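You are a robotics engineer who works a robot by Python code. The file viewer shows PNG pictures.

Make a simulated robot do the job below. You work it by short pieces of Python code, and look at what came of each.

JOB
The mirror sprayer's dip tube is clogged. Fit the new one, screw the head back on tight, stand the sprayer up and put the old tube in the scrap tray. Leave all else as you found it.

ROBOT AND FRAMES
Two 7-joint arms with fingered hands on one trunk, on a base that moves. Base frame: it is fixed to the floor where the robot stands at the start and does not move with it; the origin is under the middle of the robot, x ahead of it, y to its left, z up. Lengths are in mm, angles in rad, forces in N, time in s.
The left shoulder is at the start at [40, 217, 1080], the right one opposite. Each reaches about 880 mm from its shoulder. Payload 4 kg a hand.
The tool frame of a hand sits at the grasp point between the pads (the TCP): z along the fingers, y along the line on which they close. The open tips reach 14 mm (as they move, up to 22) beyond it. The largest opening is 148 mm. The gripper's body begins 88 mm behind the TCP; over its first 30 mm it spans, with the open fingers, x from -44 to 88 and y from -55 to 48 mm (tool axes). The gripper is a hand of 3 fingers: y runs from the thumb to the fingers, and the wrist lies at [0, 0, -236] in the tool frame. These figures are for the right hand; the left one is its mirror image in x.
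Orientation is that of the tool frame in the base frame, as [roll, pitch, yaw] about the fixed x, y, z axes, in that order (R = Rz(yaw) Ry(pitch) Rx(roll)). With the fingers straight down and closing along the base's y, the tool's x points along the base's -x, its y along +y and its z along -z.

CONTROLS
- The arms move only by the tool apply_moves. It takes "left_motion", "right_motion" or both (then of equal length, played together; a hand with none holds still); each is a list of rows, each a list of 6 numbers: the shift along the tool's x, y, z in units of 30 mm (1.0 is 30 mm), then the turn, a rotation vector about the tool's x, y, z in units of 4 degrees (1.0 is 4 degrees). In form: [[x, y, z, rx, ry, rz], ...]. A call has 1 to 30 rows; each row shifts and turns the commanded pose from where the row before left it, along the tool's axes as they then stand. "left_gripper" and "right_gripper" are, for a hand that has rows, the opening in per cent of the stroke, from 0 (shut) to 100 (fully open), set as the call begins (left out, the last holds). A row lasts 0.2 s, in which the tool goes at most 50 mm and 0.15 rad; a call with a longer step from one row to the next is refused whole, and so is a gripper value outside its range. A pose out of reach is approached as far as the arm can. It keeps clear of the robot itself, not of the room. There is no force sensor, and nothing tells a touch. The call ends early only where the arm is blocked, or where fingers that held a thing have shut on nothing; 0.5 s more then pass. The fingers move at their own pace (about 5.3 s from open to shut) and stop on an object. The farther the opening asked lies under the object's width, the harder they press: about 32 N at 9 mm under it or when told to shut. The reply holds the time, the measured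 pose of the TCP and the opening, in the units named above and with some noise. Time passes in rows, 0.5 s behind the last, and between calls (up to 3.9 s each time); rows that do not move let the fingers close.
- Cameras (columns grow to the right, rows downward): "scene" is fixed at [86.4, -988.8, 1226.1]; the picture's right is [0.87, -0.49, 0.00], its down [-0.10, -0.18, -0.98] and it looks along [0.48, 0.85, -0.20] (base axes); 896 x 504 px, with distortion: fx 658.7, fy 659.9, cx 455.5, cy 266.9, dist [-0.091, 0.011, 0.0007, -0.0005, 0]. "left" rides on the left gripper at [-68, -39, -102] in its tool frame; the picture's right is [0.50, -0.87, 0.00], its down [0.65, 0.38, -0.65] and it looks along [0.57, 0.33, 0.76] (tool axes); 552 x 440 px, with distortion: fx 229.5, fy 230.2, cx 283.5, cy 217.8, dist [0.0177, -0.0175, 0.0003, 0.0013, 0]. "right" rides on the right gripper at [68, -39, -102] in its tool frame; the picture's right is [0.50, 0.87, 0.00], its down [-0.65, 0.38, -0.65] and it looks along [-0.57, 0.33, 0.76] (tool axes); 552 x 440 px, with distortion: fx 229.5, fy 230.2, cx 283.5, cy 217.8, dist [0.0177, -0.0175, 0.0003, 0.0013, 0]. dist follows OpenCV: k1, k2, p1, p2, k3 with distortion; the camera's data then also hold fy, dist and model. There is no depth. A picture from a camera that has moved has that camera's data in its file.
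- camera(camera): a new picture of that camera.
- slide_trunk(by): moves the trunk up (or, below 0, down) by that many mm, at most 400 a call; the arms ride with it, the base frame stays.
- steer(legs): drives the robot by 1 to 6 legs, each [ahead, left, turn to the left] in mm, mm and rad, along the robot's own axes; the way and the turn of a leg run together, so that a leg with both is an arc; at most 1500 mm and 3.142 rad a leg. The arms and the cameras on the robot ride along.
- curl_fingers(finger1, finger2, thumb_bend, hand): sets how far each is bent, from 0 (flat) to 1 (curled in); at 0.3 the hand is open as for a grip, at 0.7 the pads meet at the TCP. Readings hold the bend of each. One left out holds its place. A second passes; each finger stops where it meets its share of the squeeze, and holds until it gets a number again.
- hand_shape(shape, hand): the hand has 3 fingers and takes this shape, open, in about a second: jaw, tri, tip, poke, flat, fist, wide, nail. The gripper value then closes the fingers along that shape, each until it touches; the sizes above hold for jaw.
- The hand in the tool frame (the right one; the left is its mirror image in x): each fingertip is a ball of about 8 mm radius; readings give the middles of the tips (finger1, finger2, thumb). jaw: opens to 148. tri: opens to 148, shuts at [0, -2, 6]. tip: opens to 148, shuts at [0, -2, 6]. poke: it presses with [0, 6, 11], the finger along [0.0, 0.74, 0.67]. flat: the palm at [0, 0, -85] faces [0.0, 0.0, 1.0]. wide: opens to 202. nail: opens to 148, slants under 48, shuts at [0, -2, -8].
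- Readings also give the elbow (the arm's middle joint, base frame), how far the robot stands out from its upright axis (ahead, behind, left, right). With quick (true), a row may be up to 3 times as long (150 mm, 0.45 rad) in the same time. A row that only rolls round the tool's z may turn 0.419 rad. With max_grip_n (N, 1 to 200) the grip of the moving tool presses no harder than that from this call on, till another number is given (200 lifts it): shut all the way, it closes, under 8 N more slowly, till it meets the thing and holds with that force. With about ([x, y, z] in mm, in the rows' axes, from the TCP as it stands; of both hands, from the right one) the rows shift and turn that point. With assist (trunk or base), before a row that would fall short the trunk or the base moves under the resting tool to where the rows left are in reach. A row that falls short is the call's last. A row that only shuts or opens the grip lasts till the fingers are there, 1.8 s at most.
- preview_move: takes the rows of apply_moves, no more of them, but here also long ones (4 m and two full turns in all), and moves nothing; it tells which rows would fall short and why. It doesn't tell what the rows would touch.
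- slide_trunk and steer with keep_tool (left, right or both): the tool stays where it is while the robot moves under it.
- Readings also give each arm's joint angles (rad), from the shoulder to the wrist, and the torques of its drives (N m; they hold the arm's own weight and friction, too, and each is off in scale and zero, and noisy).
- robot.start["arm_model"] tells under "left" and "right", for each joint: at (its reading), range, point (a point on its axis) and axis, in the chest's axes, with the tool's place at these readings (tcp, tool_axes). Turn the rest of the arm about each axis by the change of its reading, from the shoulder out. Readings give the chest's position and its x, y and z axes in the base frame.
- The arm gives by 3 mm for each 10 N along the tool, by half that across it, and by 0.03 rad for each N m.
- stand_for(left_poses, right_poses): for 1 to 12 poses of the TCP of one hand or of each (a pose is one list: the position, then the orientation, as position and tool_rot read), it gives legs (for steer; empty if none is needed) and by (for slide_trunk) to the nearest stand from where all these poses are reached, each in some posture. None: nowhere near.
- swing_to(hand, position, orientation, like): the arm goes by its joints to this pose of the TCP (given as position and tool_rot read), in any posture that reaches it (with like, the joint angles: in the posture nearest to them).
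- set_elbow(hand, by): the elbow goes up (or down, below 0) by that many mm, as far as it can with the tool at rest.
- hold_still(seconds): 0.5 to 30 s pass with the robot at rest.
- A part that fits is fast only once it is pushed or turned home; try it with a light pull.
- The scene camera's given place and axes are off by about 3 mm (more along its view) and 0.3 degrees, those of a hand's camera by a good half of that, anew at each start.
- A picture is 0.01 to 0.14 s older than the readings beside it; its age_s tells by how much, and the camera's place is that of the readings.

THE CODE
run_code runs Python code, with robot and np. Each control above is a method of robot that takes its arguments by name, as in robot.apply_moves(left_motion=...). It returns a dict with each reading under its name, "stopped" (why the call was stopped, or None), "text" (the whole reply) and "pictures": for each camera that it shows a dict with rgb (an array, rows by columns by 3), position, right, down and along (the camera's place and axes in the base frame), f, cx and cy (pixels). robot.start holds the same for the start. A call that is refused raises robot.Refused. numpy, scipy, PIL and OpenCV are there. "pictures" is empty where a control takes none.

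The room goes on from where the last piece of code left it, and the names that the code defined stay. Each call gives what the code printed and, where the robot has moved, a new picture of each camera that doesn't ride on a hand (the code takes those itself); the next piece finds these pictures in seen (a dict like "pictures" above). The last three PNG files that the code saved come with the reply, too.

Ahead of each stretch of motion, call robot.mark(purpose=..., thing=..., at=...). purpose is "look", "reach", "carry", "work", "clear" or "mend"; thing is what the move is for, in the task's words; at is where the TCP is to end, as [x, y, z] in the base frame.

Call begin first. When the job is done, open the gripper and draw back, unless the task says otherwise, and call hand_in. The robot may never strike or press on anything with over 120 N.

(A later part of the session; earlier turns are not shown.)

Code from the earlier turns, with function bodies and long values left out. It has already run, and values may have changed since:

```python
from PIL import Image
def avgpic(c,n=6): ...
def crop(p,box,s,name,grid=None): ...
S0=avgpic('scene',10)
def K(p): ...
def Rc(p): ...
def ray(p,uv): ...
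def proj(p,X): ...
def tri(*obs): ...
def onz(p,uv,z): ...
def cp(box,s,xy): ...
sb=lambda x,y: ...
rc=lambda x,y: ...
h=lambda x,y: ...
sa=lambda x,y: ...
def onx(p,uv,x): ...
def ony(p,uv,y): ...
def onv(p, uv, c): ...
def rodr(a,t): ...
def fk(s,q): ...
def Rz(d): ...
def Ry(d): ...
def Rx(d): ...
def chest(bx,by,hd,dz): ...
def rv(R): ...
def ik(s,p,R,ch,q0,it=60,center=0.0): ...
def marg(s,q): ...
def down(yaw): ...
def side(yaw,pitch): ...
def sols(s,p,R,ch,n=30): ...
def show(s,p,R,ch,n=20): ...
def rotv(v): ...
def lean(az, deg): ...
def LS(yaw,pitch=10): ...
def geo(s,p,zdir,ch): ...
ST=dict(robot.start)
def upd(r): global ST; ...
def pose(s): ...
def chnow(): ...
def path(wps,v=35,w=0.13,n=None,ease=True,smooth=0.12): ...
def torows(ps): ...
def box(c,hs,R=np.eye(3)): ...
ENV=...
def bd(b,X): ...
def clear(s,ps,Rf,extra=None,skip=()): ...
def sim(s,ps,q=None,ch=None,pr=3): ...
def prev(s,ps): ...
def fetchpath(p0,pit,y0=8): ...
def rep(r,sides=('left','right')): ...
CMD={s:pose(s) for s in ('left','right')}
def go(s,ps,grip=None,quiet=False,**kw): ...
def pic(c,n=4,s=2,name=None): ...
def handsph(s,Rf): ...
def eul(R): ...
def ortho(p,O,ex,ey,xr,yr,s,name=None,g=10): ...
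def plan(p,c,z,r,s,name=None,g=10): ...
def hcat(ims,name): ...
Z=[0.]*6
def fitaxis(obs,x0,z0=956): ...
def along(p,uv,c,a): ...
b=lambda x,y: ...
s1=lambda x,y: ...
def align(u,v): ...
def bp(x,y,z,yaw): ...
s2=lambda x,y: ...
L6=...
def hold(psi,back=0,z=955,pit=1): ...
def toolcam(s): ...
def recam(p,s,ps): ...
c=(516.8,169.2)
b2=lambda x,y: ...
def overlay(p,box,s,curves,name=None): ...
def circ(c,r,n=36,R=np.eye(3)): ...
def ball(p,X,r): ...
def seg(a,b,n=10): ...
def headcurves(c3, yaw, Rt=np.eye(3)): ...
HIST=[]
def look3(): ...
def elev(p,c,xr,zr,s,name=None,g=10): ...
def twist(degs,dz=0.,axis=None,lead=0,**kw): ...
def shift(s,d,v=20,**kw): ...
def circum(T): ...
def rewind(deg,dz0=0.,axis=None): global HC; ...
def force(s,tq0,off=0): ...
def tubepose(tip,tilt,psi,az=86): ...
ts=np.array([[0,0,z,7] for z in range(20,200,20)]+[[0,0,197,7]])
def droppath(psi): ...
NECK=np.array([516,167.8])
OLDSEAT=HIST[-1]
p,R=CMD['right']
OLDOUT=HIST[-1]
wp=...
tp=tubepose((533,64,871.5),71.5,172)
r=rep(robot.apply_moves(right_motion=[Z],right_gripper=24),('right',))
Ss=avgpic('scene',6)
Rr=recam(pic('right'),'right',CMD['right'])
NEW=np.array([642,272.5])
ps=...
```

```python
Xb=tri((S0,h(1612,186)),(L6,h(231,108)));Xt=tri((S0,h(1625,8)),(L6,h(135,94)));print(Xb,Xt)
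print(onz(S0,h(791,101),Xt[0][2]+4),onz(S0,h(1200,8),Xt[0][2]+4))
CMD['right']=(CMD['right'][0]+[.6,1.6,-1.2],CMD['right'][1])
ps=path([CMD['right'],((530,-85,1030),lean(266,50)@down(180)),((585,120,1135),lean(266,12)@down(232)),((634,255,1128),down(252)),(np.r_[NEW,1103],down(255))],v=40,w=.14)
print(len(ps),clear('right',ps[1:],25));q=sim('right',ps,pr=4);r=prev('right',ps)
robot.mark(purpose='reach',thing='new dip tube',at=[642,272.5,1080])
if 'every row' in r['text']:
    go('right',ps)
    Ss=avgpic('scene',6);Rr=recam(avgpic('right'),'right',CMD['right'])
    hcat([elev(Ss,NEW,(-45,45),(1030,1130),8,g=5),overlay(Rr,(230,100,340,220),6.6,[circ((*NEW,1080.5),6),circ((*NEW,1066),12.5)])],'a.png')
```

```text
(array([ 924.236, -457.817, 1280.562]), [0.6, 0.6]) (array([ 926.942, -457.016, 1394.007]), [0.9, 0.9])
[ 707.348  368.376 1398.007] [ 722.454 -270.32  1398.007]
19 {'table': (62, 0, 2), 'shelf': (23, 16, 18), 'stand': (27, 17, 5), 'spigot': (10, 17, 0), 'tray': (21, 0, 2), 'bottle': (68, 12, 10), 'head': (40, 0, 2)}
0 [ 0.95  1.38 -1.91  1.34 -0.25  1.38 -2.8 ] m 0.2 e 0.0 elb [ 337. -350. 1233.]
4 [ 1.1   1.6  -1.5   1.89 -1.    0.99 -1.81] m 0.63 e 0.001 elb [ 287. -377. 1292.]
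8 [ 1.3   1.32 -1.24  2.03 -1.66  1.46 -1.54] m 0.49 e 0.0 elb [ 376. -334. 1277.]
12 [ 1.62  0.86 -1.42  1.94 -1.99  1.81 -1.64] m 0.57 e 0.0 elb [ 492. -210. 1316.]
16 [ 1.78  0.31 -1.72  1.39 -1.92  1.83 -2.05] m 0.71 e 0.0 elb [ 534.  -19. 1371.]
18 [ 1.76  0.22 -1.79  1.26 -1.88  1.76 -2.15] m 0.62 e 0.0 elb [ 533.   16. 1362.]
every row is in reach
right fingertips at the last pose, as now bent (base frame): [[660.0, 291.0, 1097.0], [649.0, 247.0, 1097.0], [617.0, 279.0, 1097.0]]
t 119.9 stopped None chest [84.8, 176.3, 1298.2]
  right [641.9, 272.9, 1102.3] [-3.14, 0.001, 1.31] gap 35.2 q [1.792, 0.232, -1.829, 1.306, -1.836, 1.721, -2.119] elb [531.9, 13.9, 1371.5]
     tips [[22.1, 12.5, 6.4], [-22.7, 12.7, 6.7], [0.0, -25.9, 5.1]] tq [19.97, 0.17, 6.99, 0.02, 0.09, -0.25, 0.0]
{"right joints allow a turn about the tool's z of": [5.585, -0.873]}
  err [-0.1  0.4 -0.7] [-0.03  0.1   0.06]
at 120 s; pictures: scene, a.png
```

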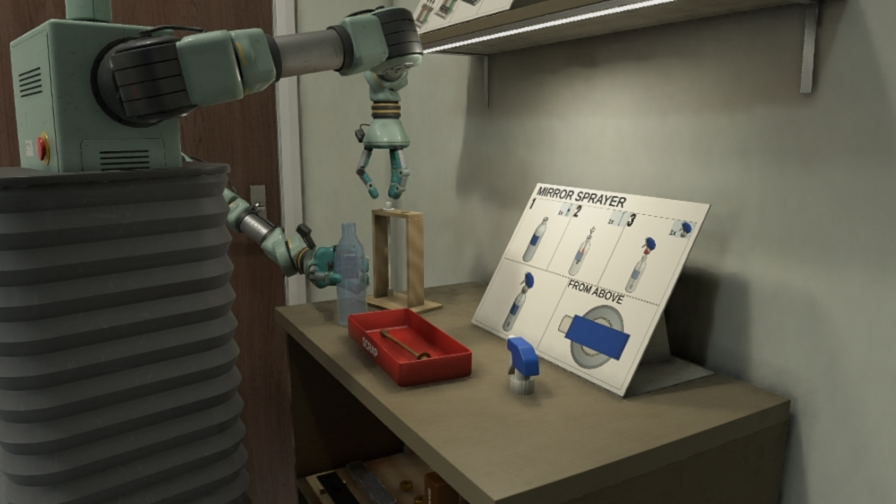

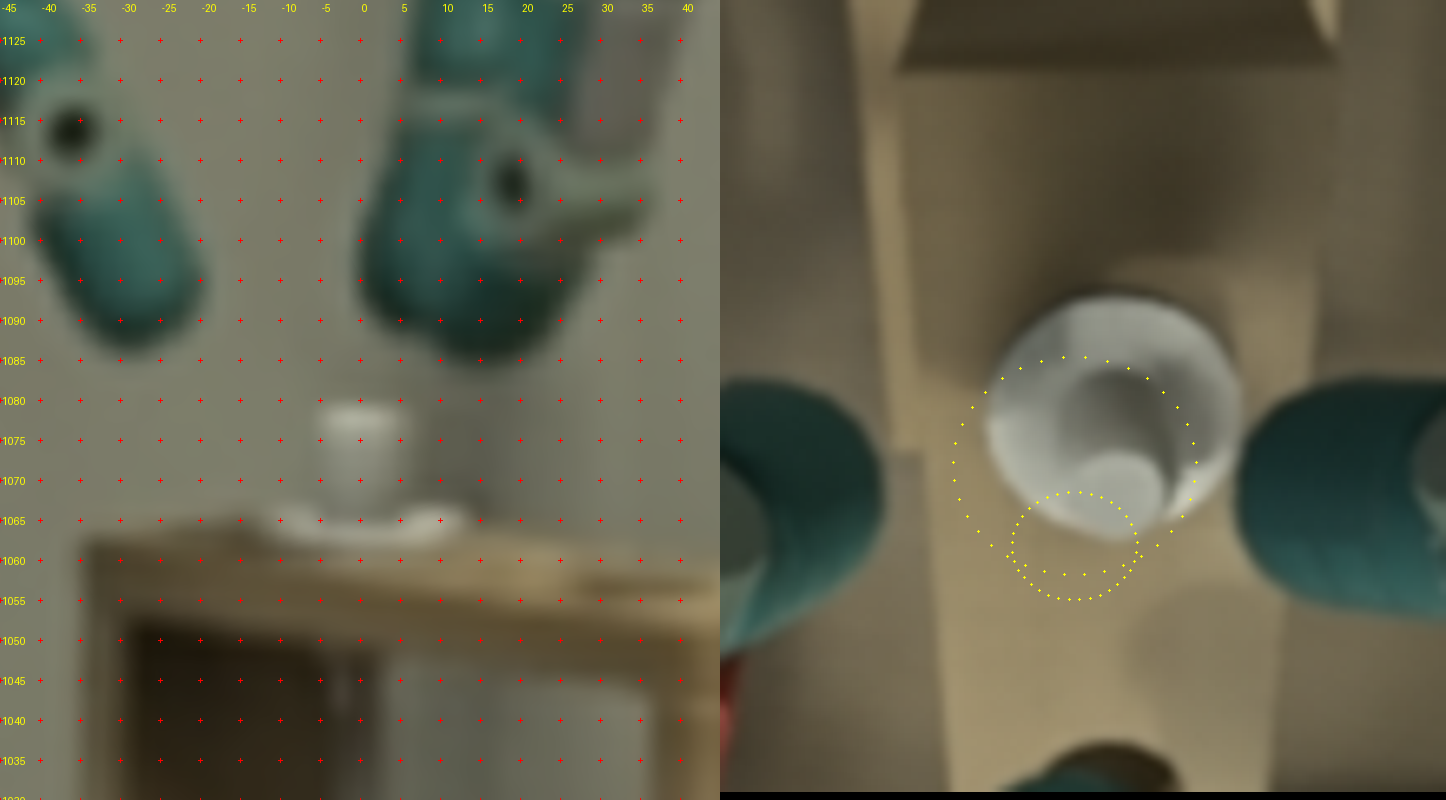

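```python
NEW=np.array([645.3,277])
go('right',path([CMD['right'],(np.r_[NEW,1093],down(255)),(np.r_[NEW,1082.8],down(255))],v=9),quiet=True)
Ss=avgpic('scene',6);Rr=recam(avgpic('right'),'right',CMD['right'])
hcat([elev(Ss,(642,272.5),(-45,45),(1030,1130),7,g=5),crop(Rr,(245,140,325,230),7,'t.png',10),crop(OLDSEAT[0],(245,140,325,230),7,'t.png',10)],'a.png')
```

```text
err [0.4 0.8 0.4] [-0.03  0.1   0.06]
at 121 s; pictures: scene, t.png, a.png
```

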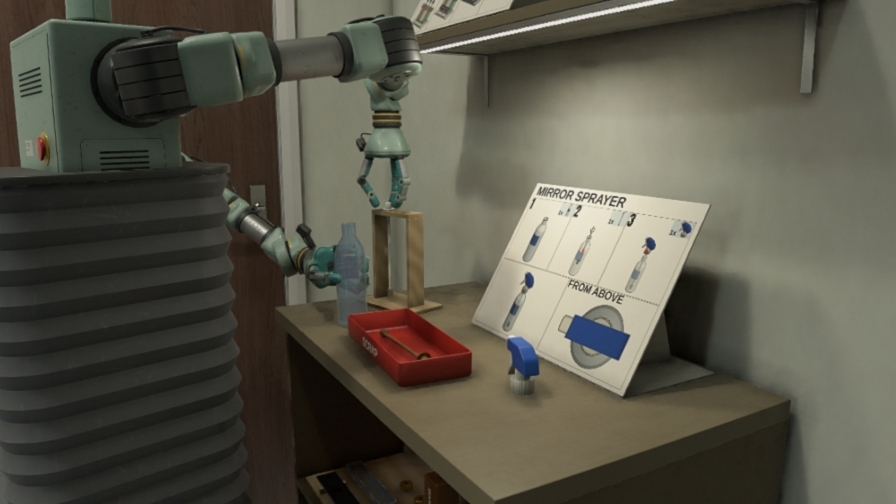

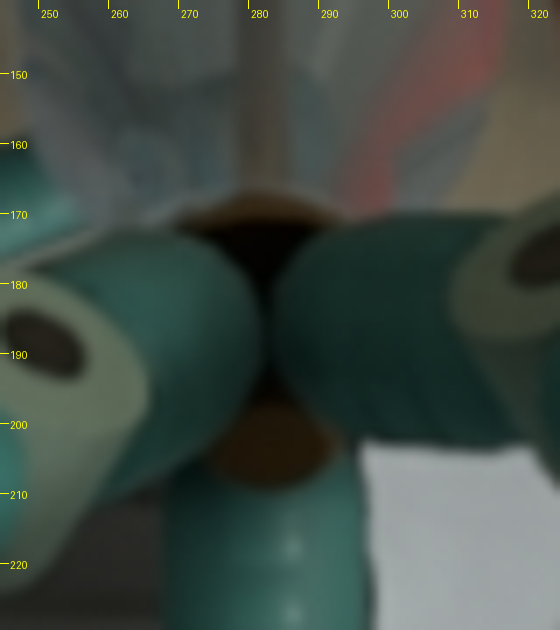

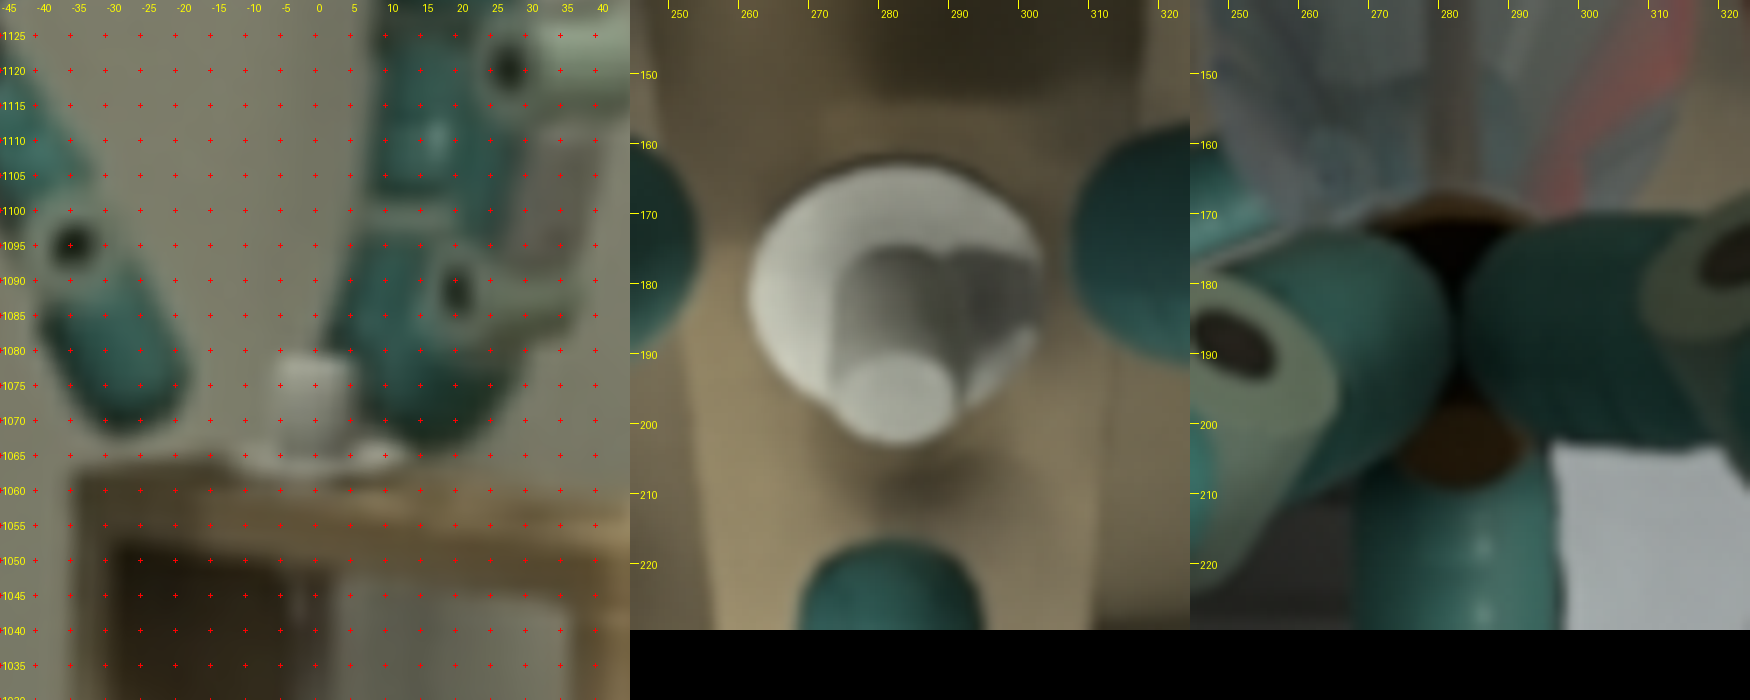

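```python
shift('right',(-.4,1.3,-2.7),v=3,quiet=True)
r=rep(robot.apply_moves(right_motion=[Z],right_gripper=0),('right',))
GRIPN=CMD['right'];HOLE=np.r_[GRIPN[0][:2],1059]
robot.mark(purpose='carry',thing='new dip tube into the bottle',at=[516,168,1075])
def inhole(hh,tilt): A=lean(190,tilt);return HOLE+A@[0,0,hh],A@down(255)
h0=GRIPN[0][2]-1059
go('right',path([GRIPN,inhole(h0+22,0),inhole(h0+60,3)],v=12))
def lookn():
    Ss=avgpic('scene',6);Rr=recam(avgpic('right'),'right',CMD['right']);Ll=recam(avgpic('left'),'left',CMD['left'])
    hcat([elev(Ss,(642,272.5),(-45,60),(860,1180),3,g=10),crop(Rr,(225,50,345,230),5.3,'t.png',10),crop(Ll,(0,100,300,440),2.8,'t.png',50)],'a.png');return Rr,Ss,Ll
Rr,Ss,Ll=lookn()
```

```text
err [ 0.6 -1.8  1. ] [-0.03  0.1  -0.06]
t 123.7 stopped None chest [84.8, 176.4, 1298.2]
  right [645.5, 277.0, 1081.2] [-3.14, 0.001, 1.308] gap 5.3 q [1.754, 0.216, -1.836, 1.283, -1.848, 1.689, -2.107] elb [532.5, 17.4, 1360.3]
     tips [[9.7, 4.0, 6.2], [-9.7, 6.2, 6.1], [-0.2, -9.7, 4.5]] tq [19.95, -0.57, 6.84, 0.02, 0.2, -0.22, -0.08]
{"right joints allow a turn about the tool's z of": [5.585, -0.873]}
t 125.7 stopped None chest [84.6, 176.3, 1298.2]
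  right [640.7, 277.8, 1139.5] [3.095, -0.019, 1.312] gap 5.6 q [1.868, 0.23, -1.82, 1.34, -1.834, 1.74, -2.091] elb [524.4, 10.4, 1395.5]
     tips [[9.3, 4.6, 5.7], [-9.7, 6.2, 6.1], [-0.2, -9.7, 4.5]] tq [19.6, 0.56, 6.86, -0.29, 0.09, -0.28, -0.06]
{"right joints allow a turn about the tool's z of": [5.585, -0.873]}
  err [-0.   0.2 -0.5] [-0.16  0.09  0.14]
at 126 s; pictures: scene, t.png, a.png
```

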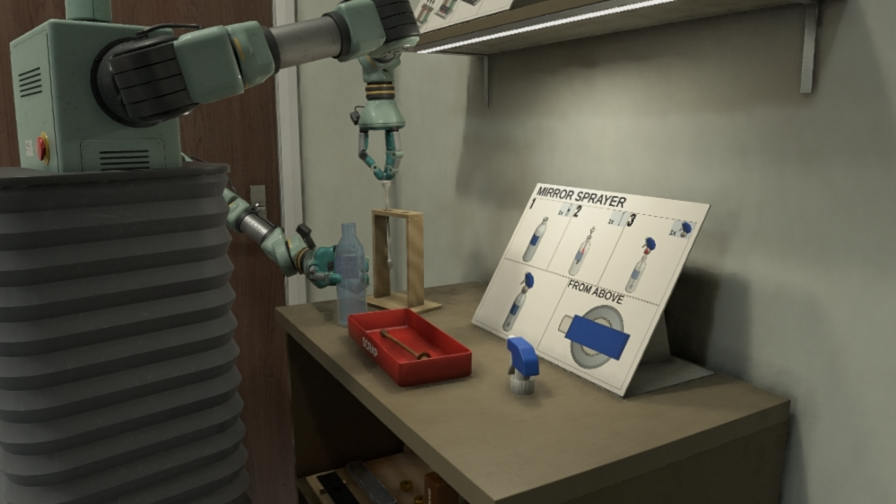

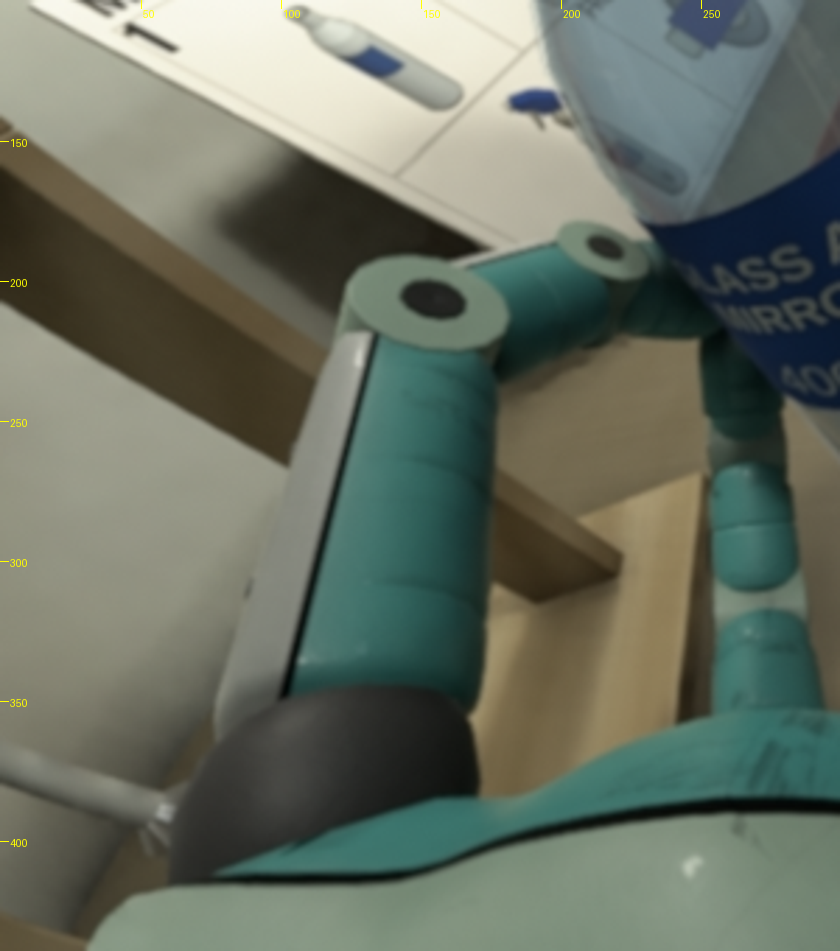

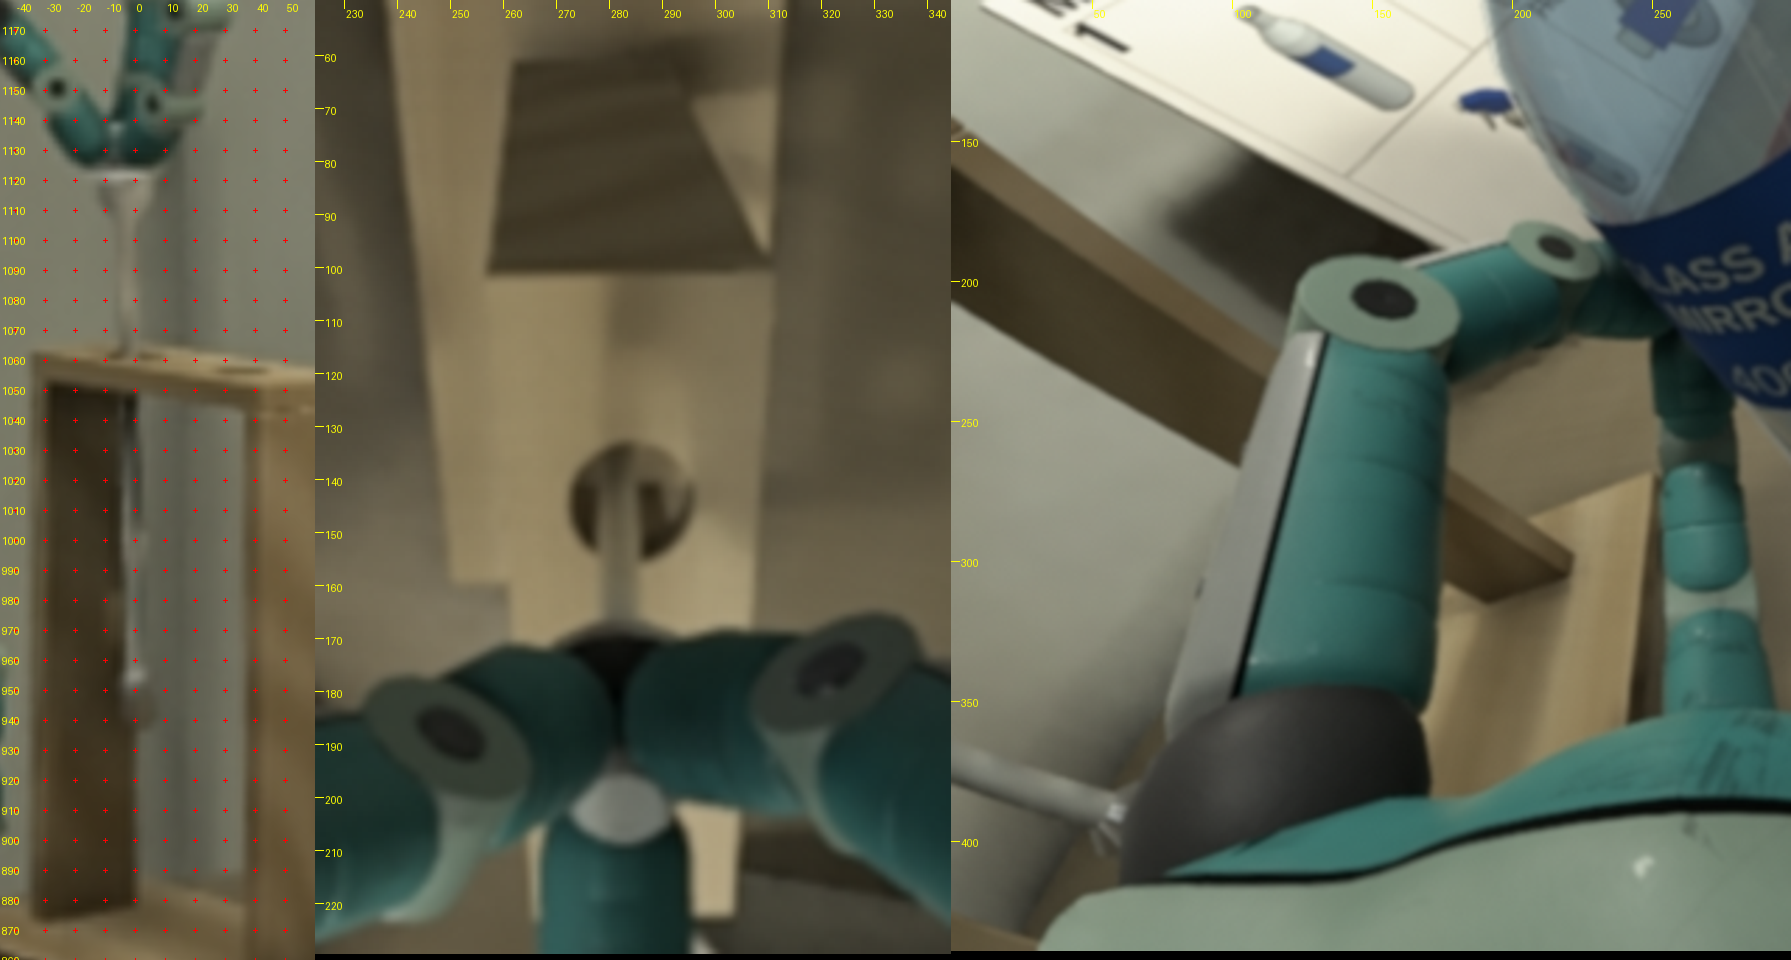

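```python
LN1=Ll
HOLE=HOLE+[2.2,0,0]
ps=path([CMD['right'],inhole(h0+145,4)],v=20);print(clear('right',ps,12));r=prev('right',ps)
go('right',ps)
Rr,Ss,Ll=lookn()
hcat([elev(p,(642,272.5),(-40,40),(920,1070),4,g=10) for p in (OLDOUT[2],LN1,Ll)]+[elev(Ss,(642,272.5),(-30,30),(1010,1085),8,g=5)],'t.png')
overlay(Rr,(255,85,315,145),12,[circ((*HOLE[:2],1063.5),9.5),circ((*HOLE[:2],1053.5),9.5),circ(HOLE+lean(190,4)@[0,0,-20],6.5,16)],'b.png');
```

```text
{'shelf': (25, 0, 18), 'stand': (63, 0, 10), 'spigot': (45, 0, 10)}
every row is in reach
right fingertips at the last pose, as now bent (base frame): [[643.0, 284.0, 1219.0], [639.0, 265.0, 1219.0], [627.0, 279.0, 1219.0]]
t 127.4 stopped None chest [84.5, 176.4, 1298.2]
  right [635.5, 275.6, 1225.3] [3.084, -0.028, 1.312] gap 5.6 q [2.019, 0.216, -1.815, 1.278, -1.768, 1.869, -2.206] elb [507.4, 14.3, 1449.1]
     tips [[9.3, 4.6, 5.7], [-10.6, 5.9, 6.3], [-0.4, -9.2, 4.2]] tq [18.91, 0.67, 6.02, -1.38, 0.2, -0.17, -0.08]
{"right joints allow a turn about the tool's z of": [5.585, -0.698]}
  err [-0.2 -0.7  0.6] [0.   0.34 0.13]
at 127 s; pictures: scene, a.png, t.png, b.png
```

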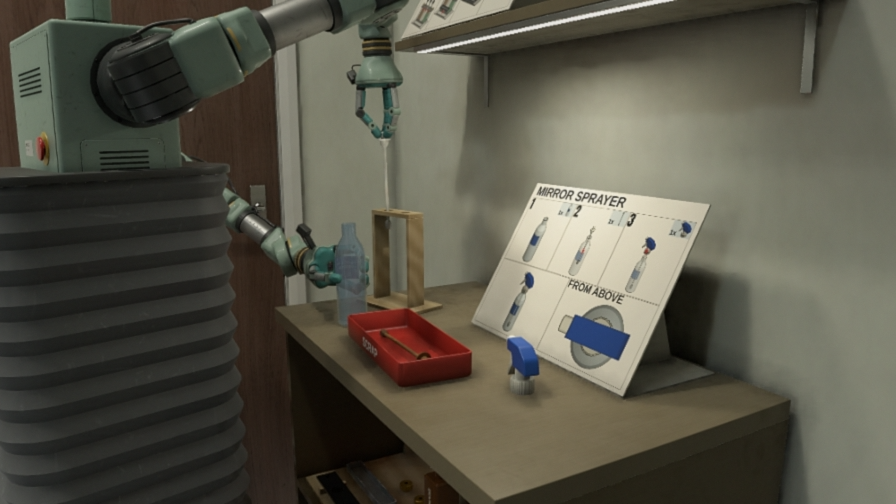

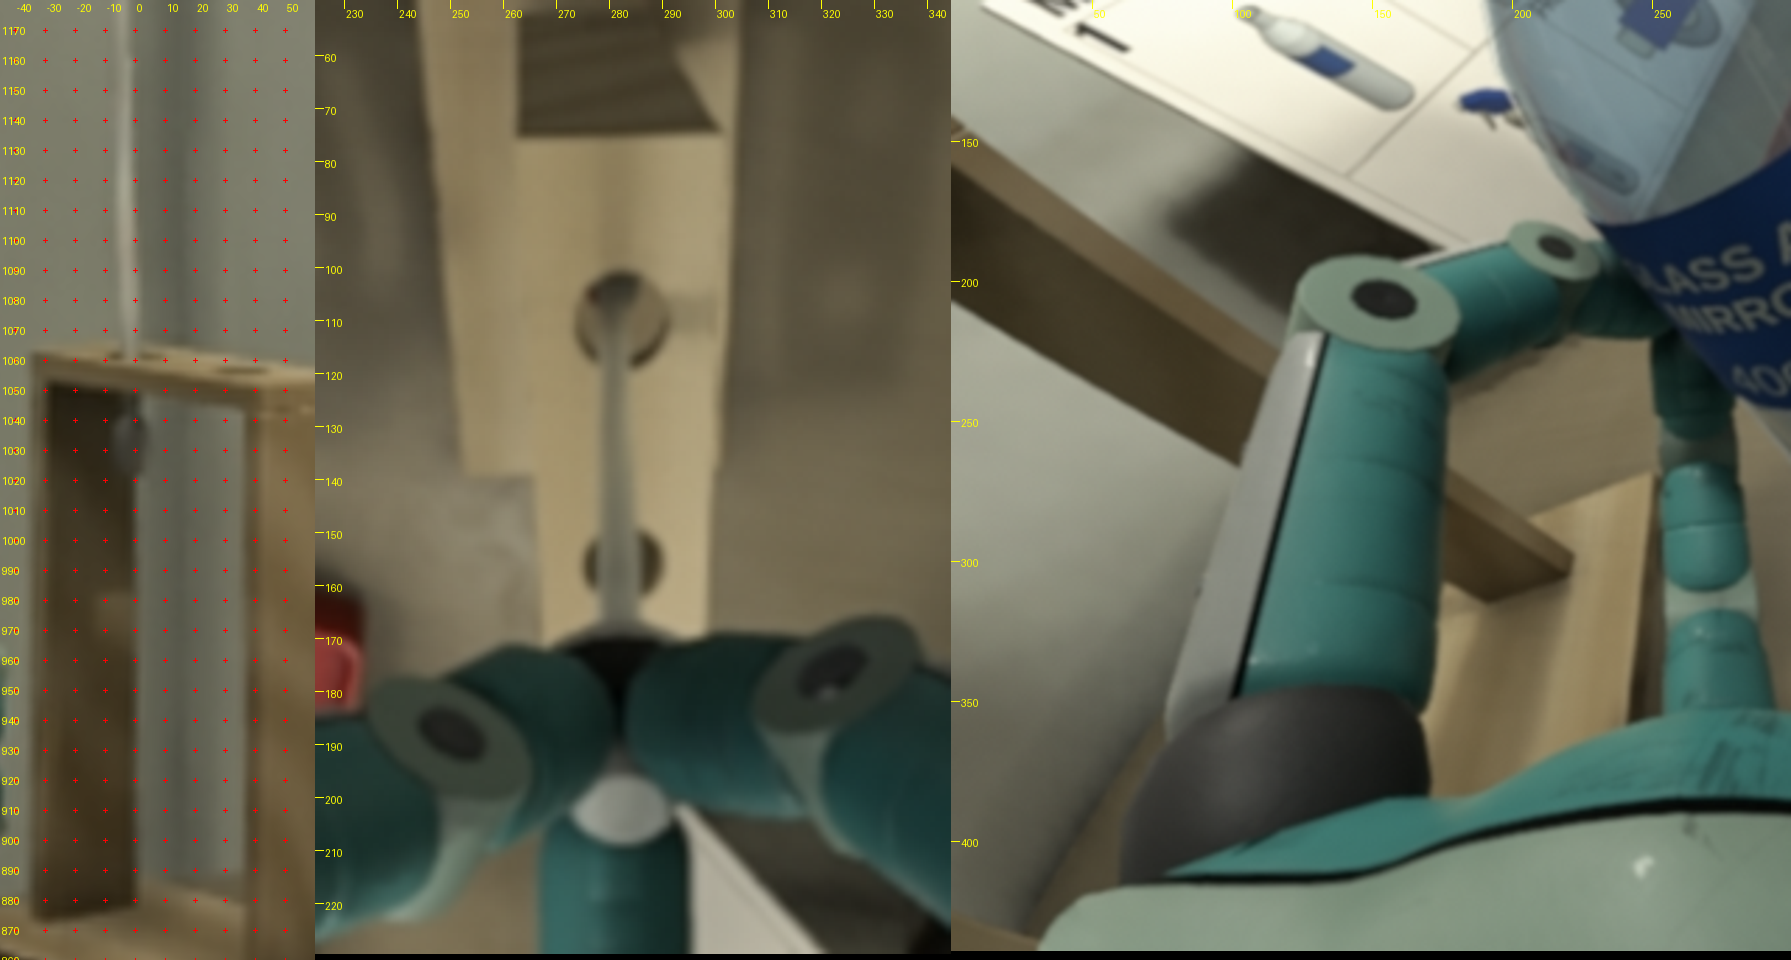

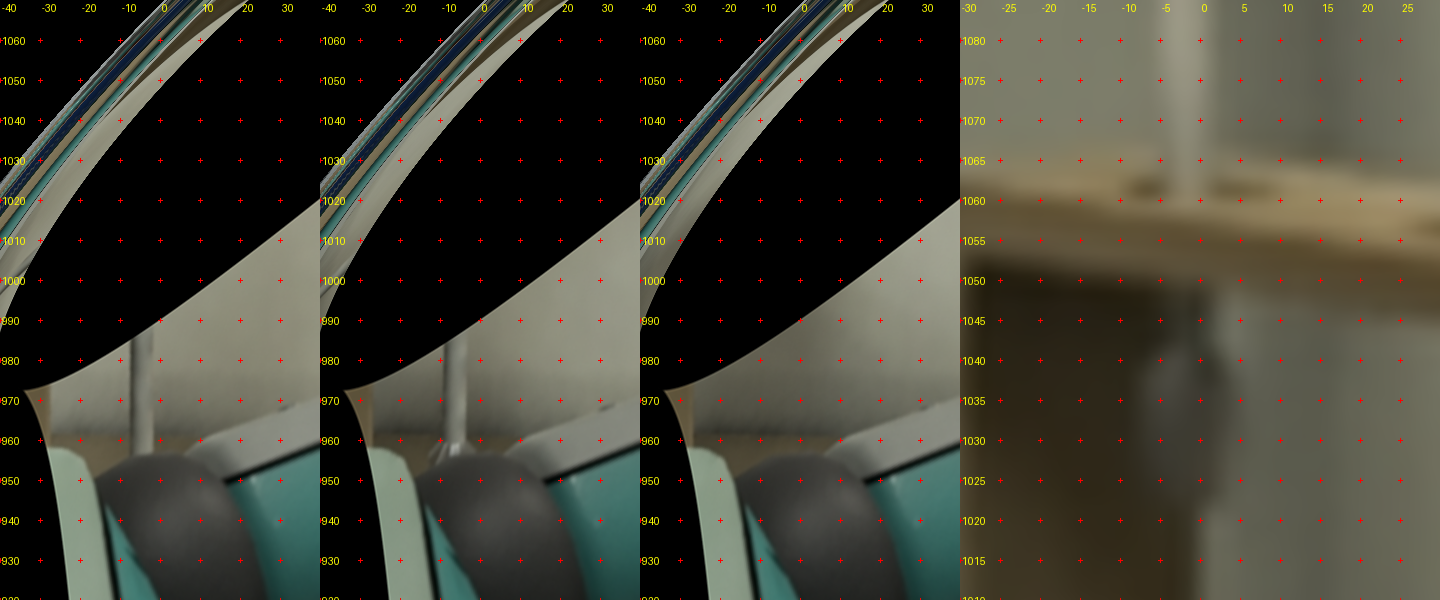

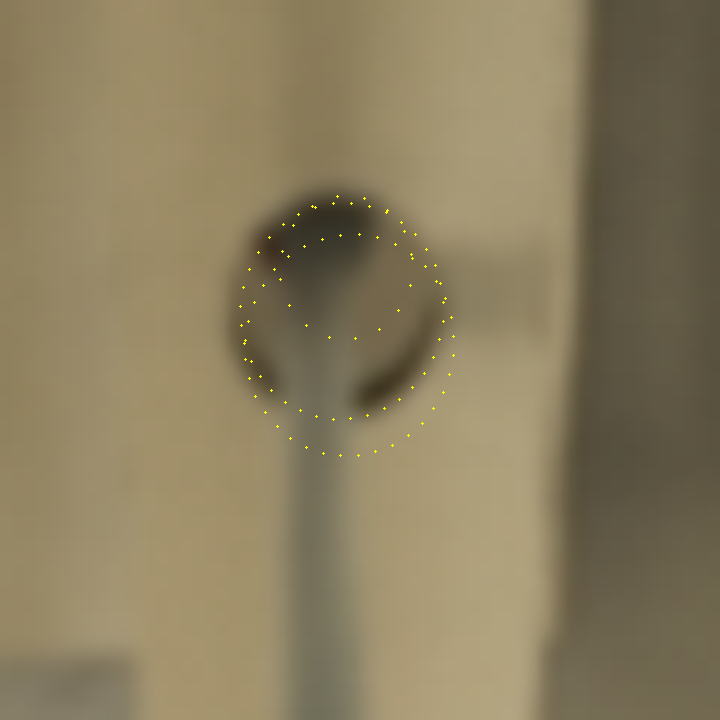

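```python
p,R=CMD['right'];tq0=np.array(ST['right_joint torques'])
ps=path([(p,R),(p+[1.8,-.3,8],R),(p+[1.8,-.3,58],R)],v=11);r=prev('right',ps)
go('right',ps)
Rr,Ss,Ll=lookn();Image.open('a.png').save('b.png')
d=np.abs(Ss['rgb'][205:312,405:445].astype(float)-S0['rgb'][205:312,405:445]).mean();print('stand change',d)
ps=path([CMD['right'],((570,215,1288),lean(190,1.5)@down(272)),(np.r_[NECK,1271],down(282))],v=25,w=.1);r=prev('right',ps)
if 'every row' in r['text'] and ST['right_finger_gap']>3 and d<8:
    go('right',ps)
    Rr,Ss,Ll=look3()
    hcat([elev(Ss,c,(-40,40),(1020,1120),8,g=5),crop(Rr,(245,50,325,150),8,'t.png',10)],'t.png')
```

```text
every row is in reach
right fingertips at the last pose, as now bent (base frame): [[645.0, 284.0, 1277.0], [641.0, 264.0, 1277.0], [629.0, 279.0, 1277.0]]
t 129.5 stopped None chest [84.6, 176.3, 1298.2]
  right [637.9, 276.3, 1283.0] [3.084, -0.028, 1.31] gap 6.4 q [2.117, 0.166, -1.84, 1.136, -1.726, 1.983, -2.353] elb [488.8, 30.1, 1482.9]
     tips [[9.3, 4.6, 5.7], [-10.4, 6.6, 6.4], [-0.4, -9.2, 4.2]] tq [18.76, 0.16, 5.75, -1.73, 0.15, -0.17, -0.12]
{"right joints allow a turn about the tool's z of": [5.76, -0.524]}
  err [0.4 0.3 0.3] [0.   0.34 0.01]
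stand change 3.1835669781931464
every row is in reach
right fingertips at the last pose, as now bent (base frame): [[519.0, 178.0, 1265.0], [524.0, 160.0, 1265.0], [507.0, 166.0, 1266.0]]
t 132.5 stopped None chest [85.3, 176.9, 1298.1]
  right [516.0, 168.1, 1270.8] [-3.141, 0.001, 1.776] gap 6.0 q [2.196, 0.536, -1.731, 1.854, -1.644, 1.936, -2.435] elb [476.6, -108.6, 1488.3]
     tips [[9.3, 4.6, 5.7], [-10.4, 6.6, 6.4], [-0.4, -9.2, 4.2]] tq [15.09, -2.45, 6.51, -1.73, 0.17, -0.18, -0.08]
{"right joints allow a turn about the tool's z of": [5.76, -0.524]}
  err [ 0.   0.3 -0.2] [-0.06  0.02 -0.24]
at 132 s; pictures: scene, b.png, a.png, t.png
```

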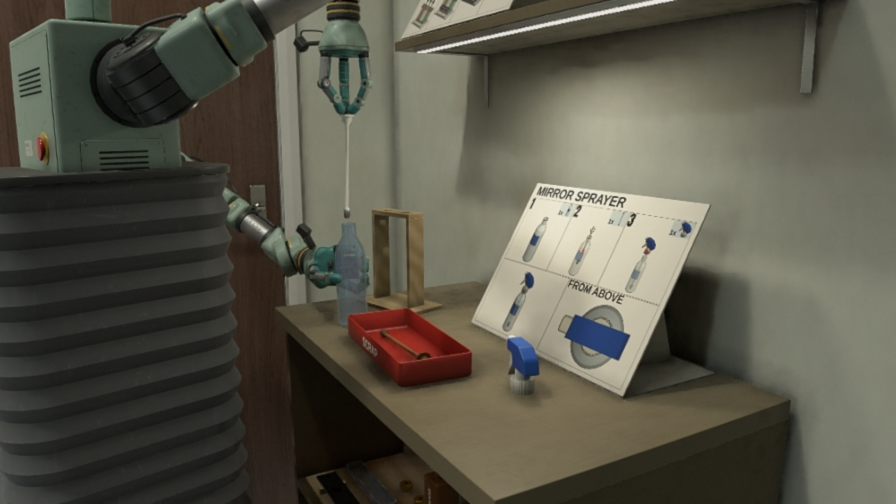

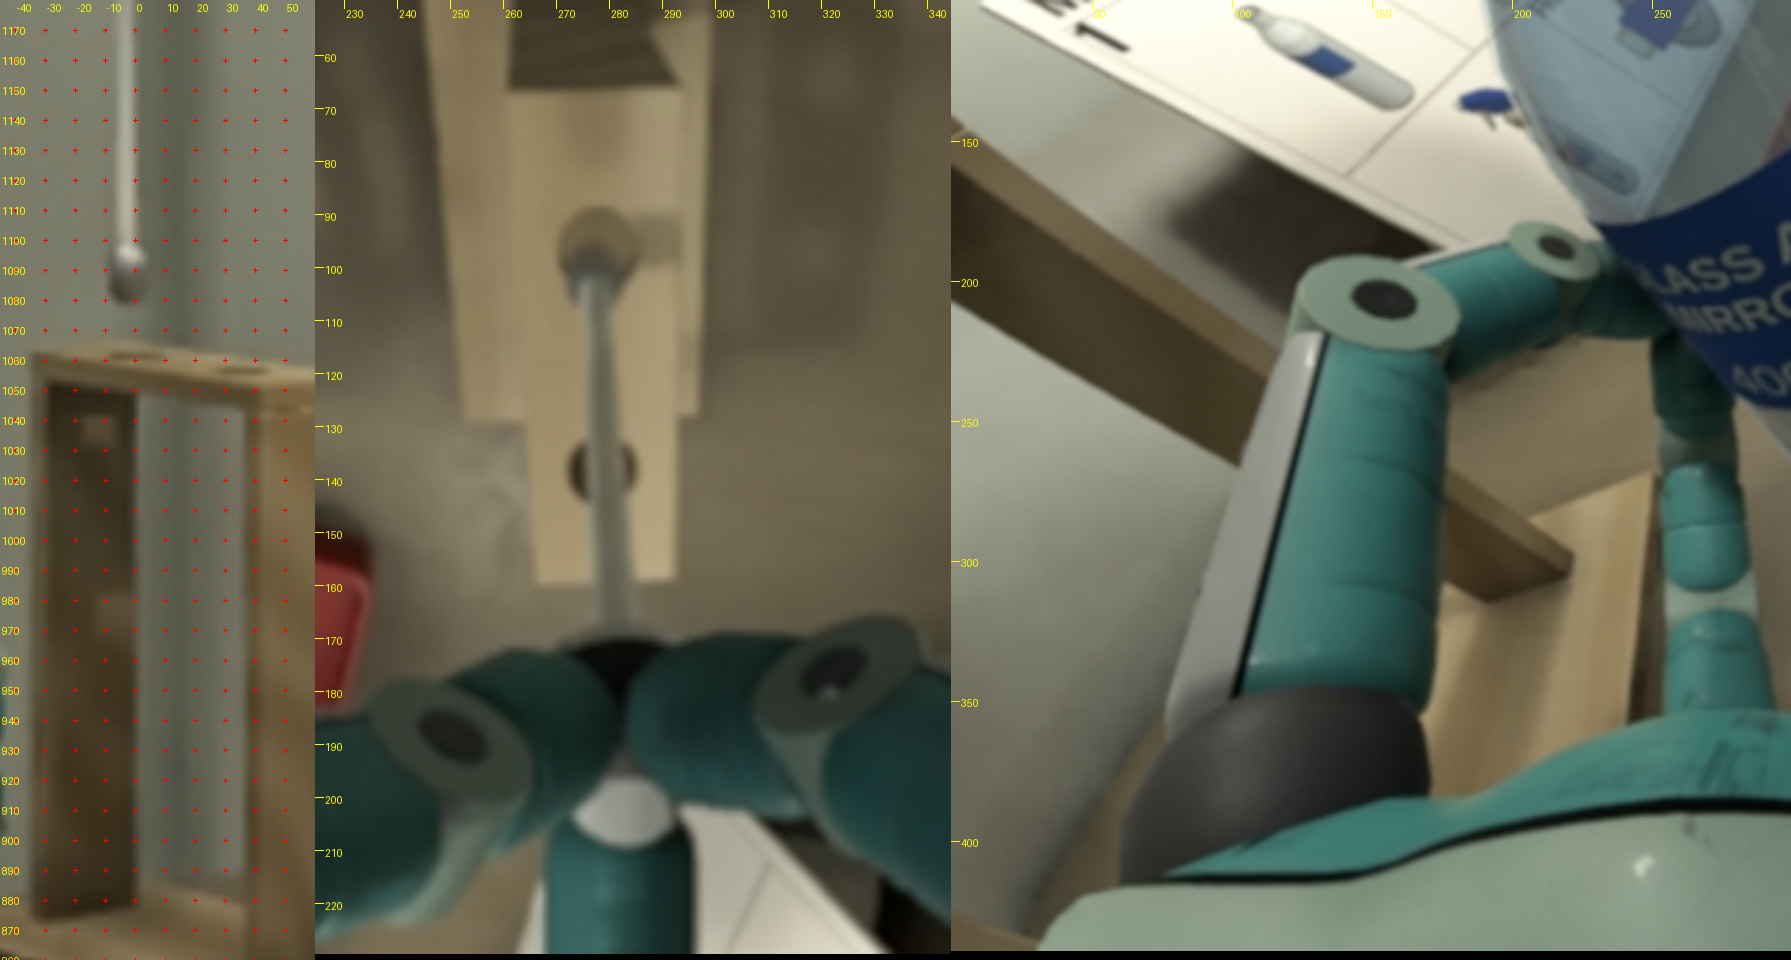

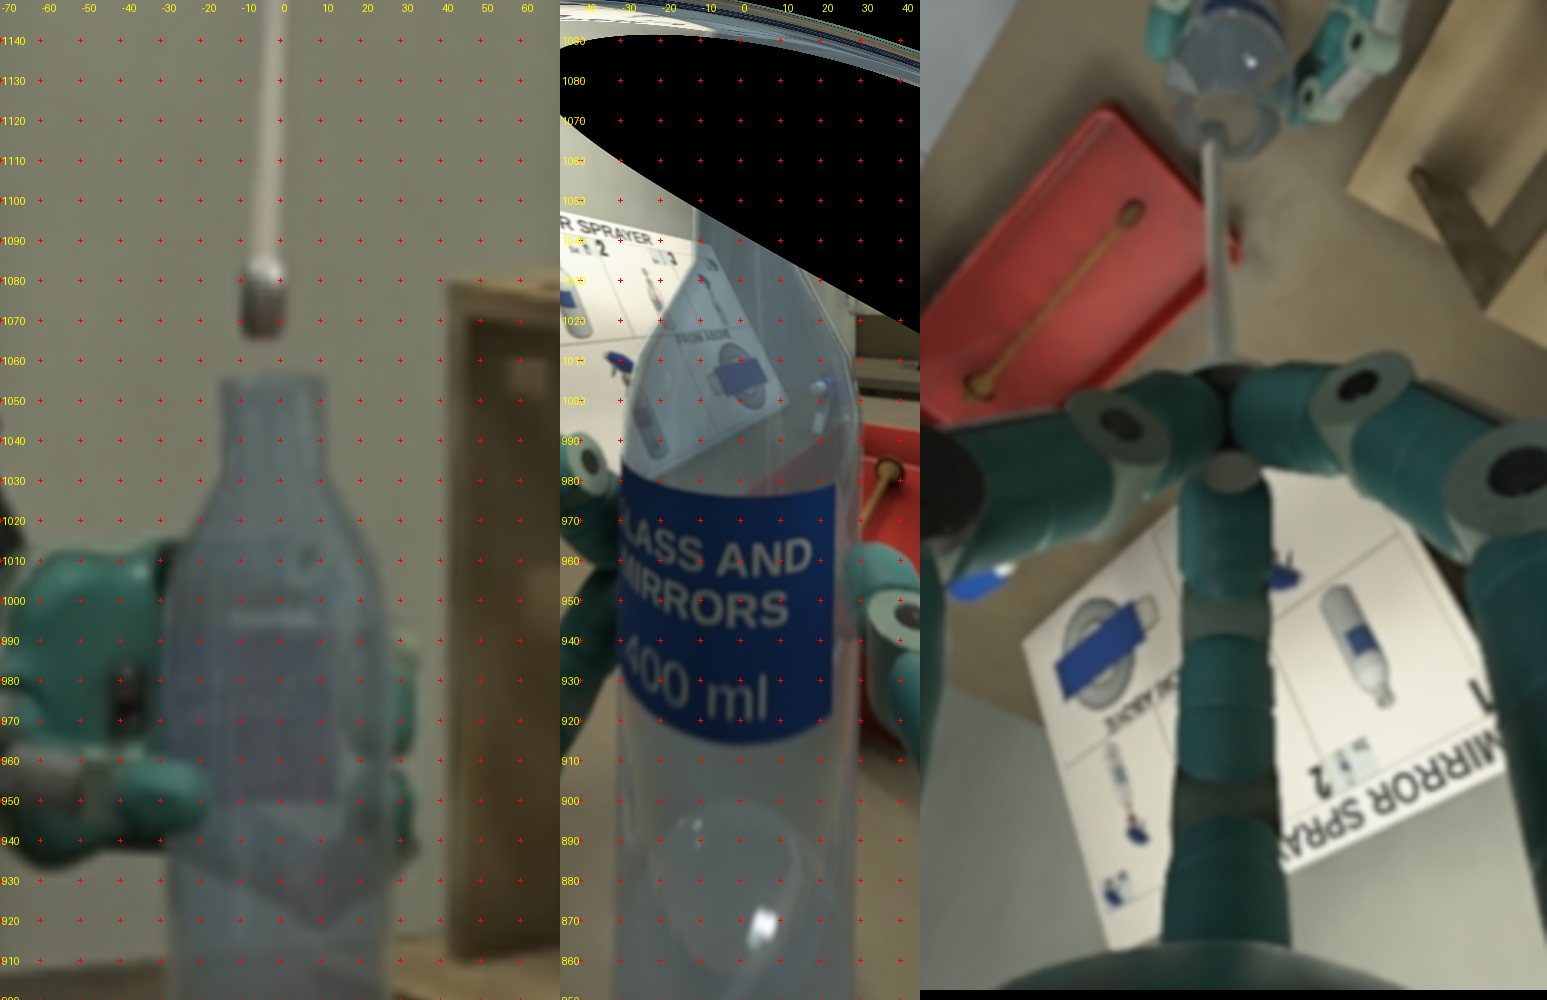

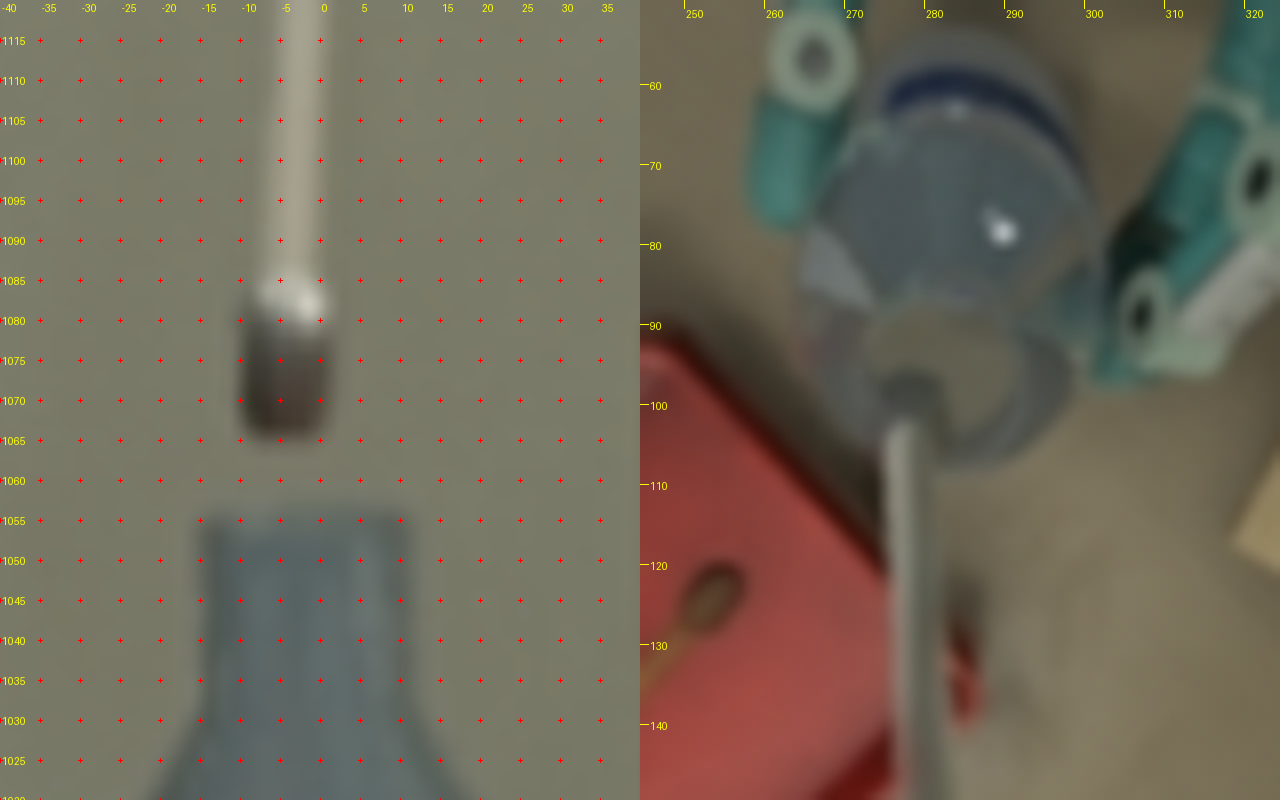

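```python
p,R=CMD['right'];Rn=lean(222.6,1.46)@R
go('right',path([(p,R),(p+[0,0,-3],Rn),(p+[0,0,-42],Rn)],v=9,w=.02))
Rr,Ss,Ll=look3()
hcat([elev(Ss,c,(-40,40),(1000,1100),8,g=5),crop(Rr,(245,50,325,150),8,'t.png',10)],'t.png')
```

```text
t 134.6 stopped None chest [85.3, 176.9, 1298.1]
  right [516.0, 168.1, 1229.7] [3.119, -0.015, 1.779] gap 6.0 q [2.115, 0.567, -1.73, 1.955, -1.698, 1.836, -2.321] elb [488.8, -118.8, 1462.3]
     tips [[8.7, 6.3, 6.2], [-10.4, 6.6, 6.4], [-0.4, -9.2, 4.2]] tq [14.38, -1.76, 6.8, -1.0, 0.13, -0.31, -0.02]
{"right joints allow a turn about the tool's z of": [5.76, -0.524]}
  err [0.  0.3 0.7] [ 0.12 -0.01 -0.08]
at 135 s; pictures: scene, a.png, t.png
```

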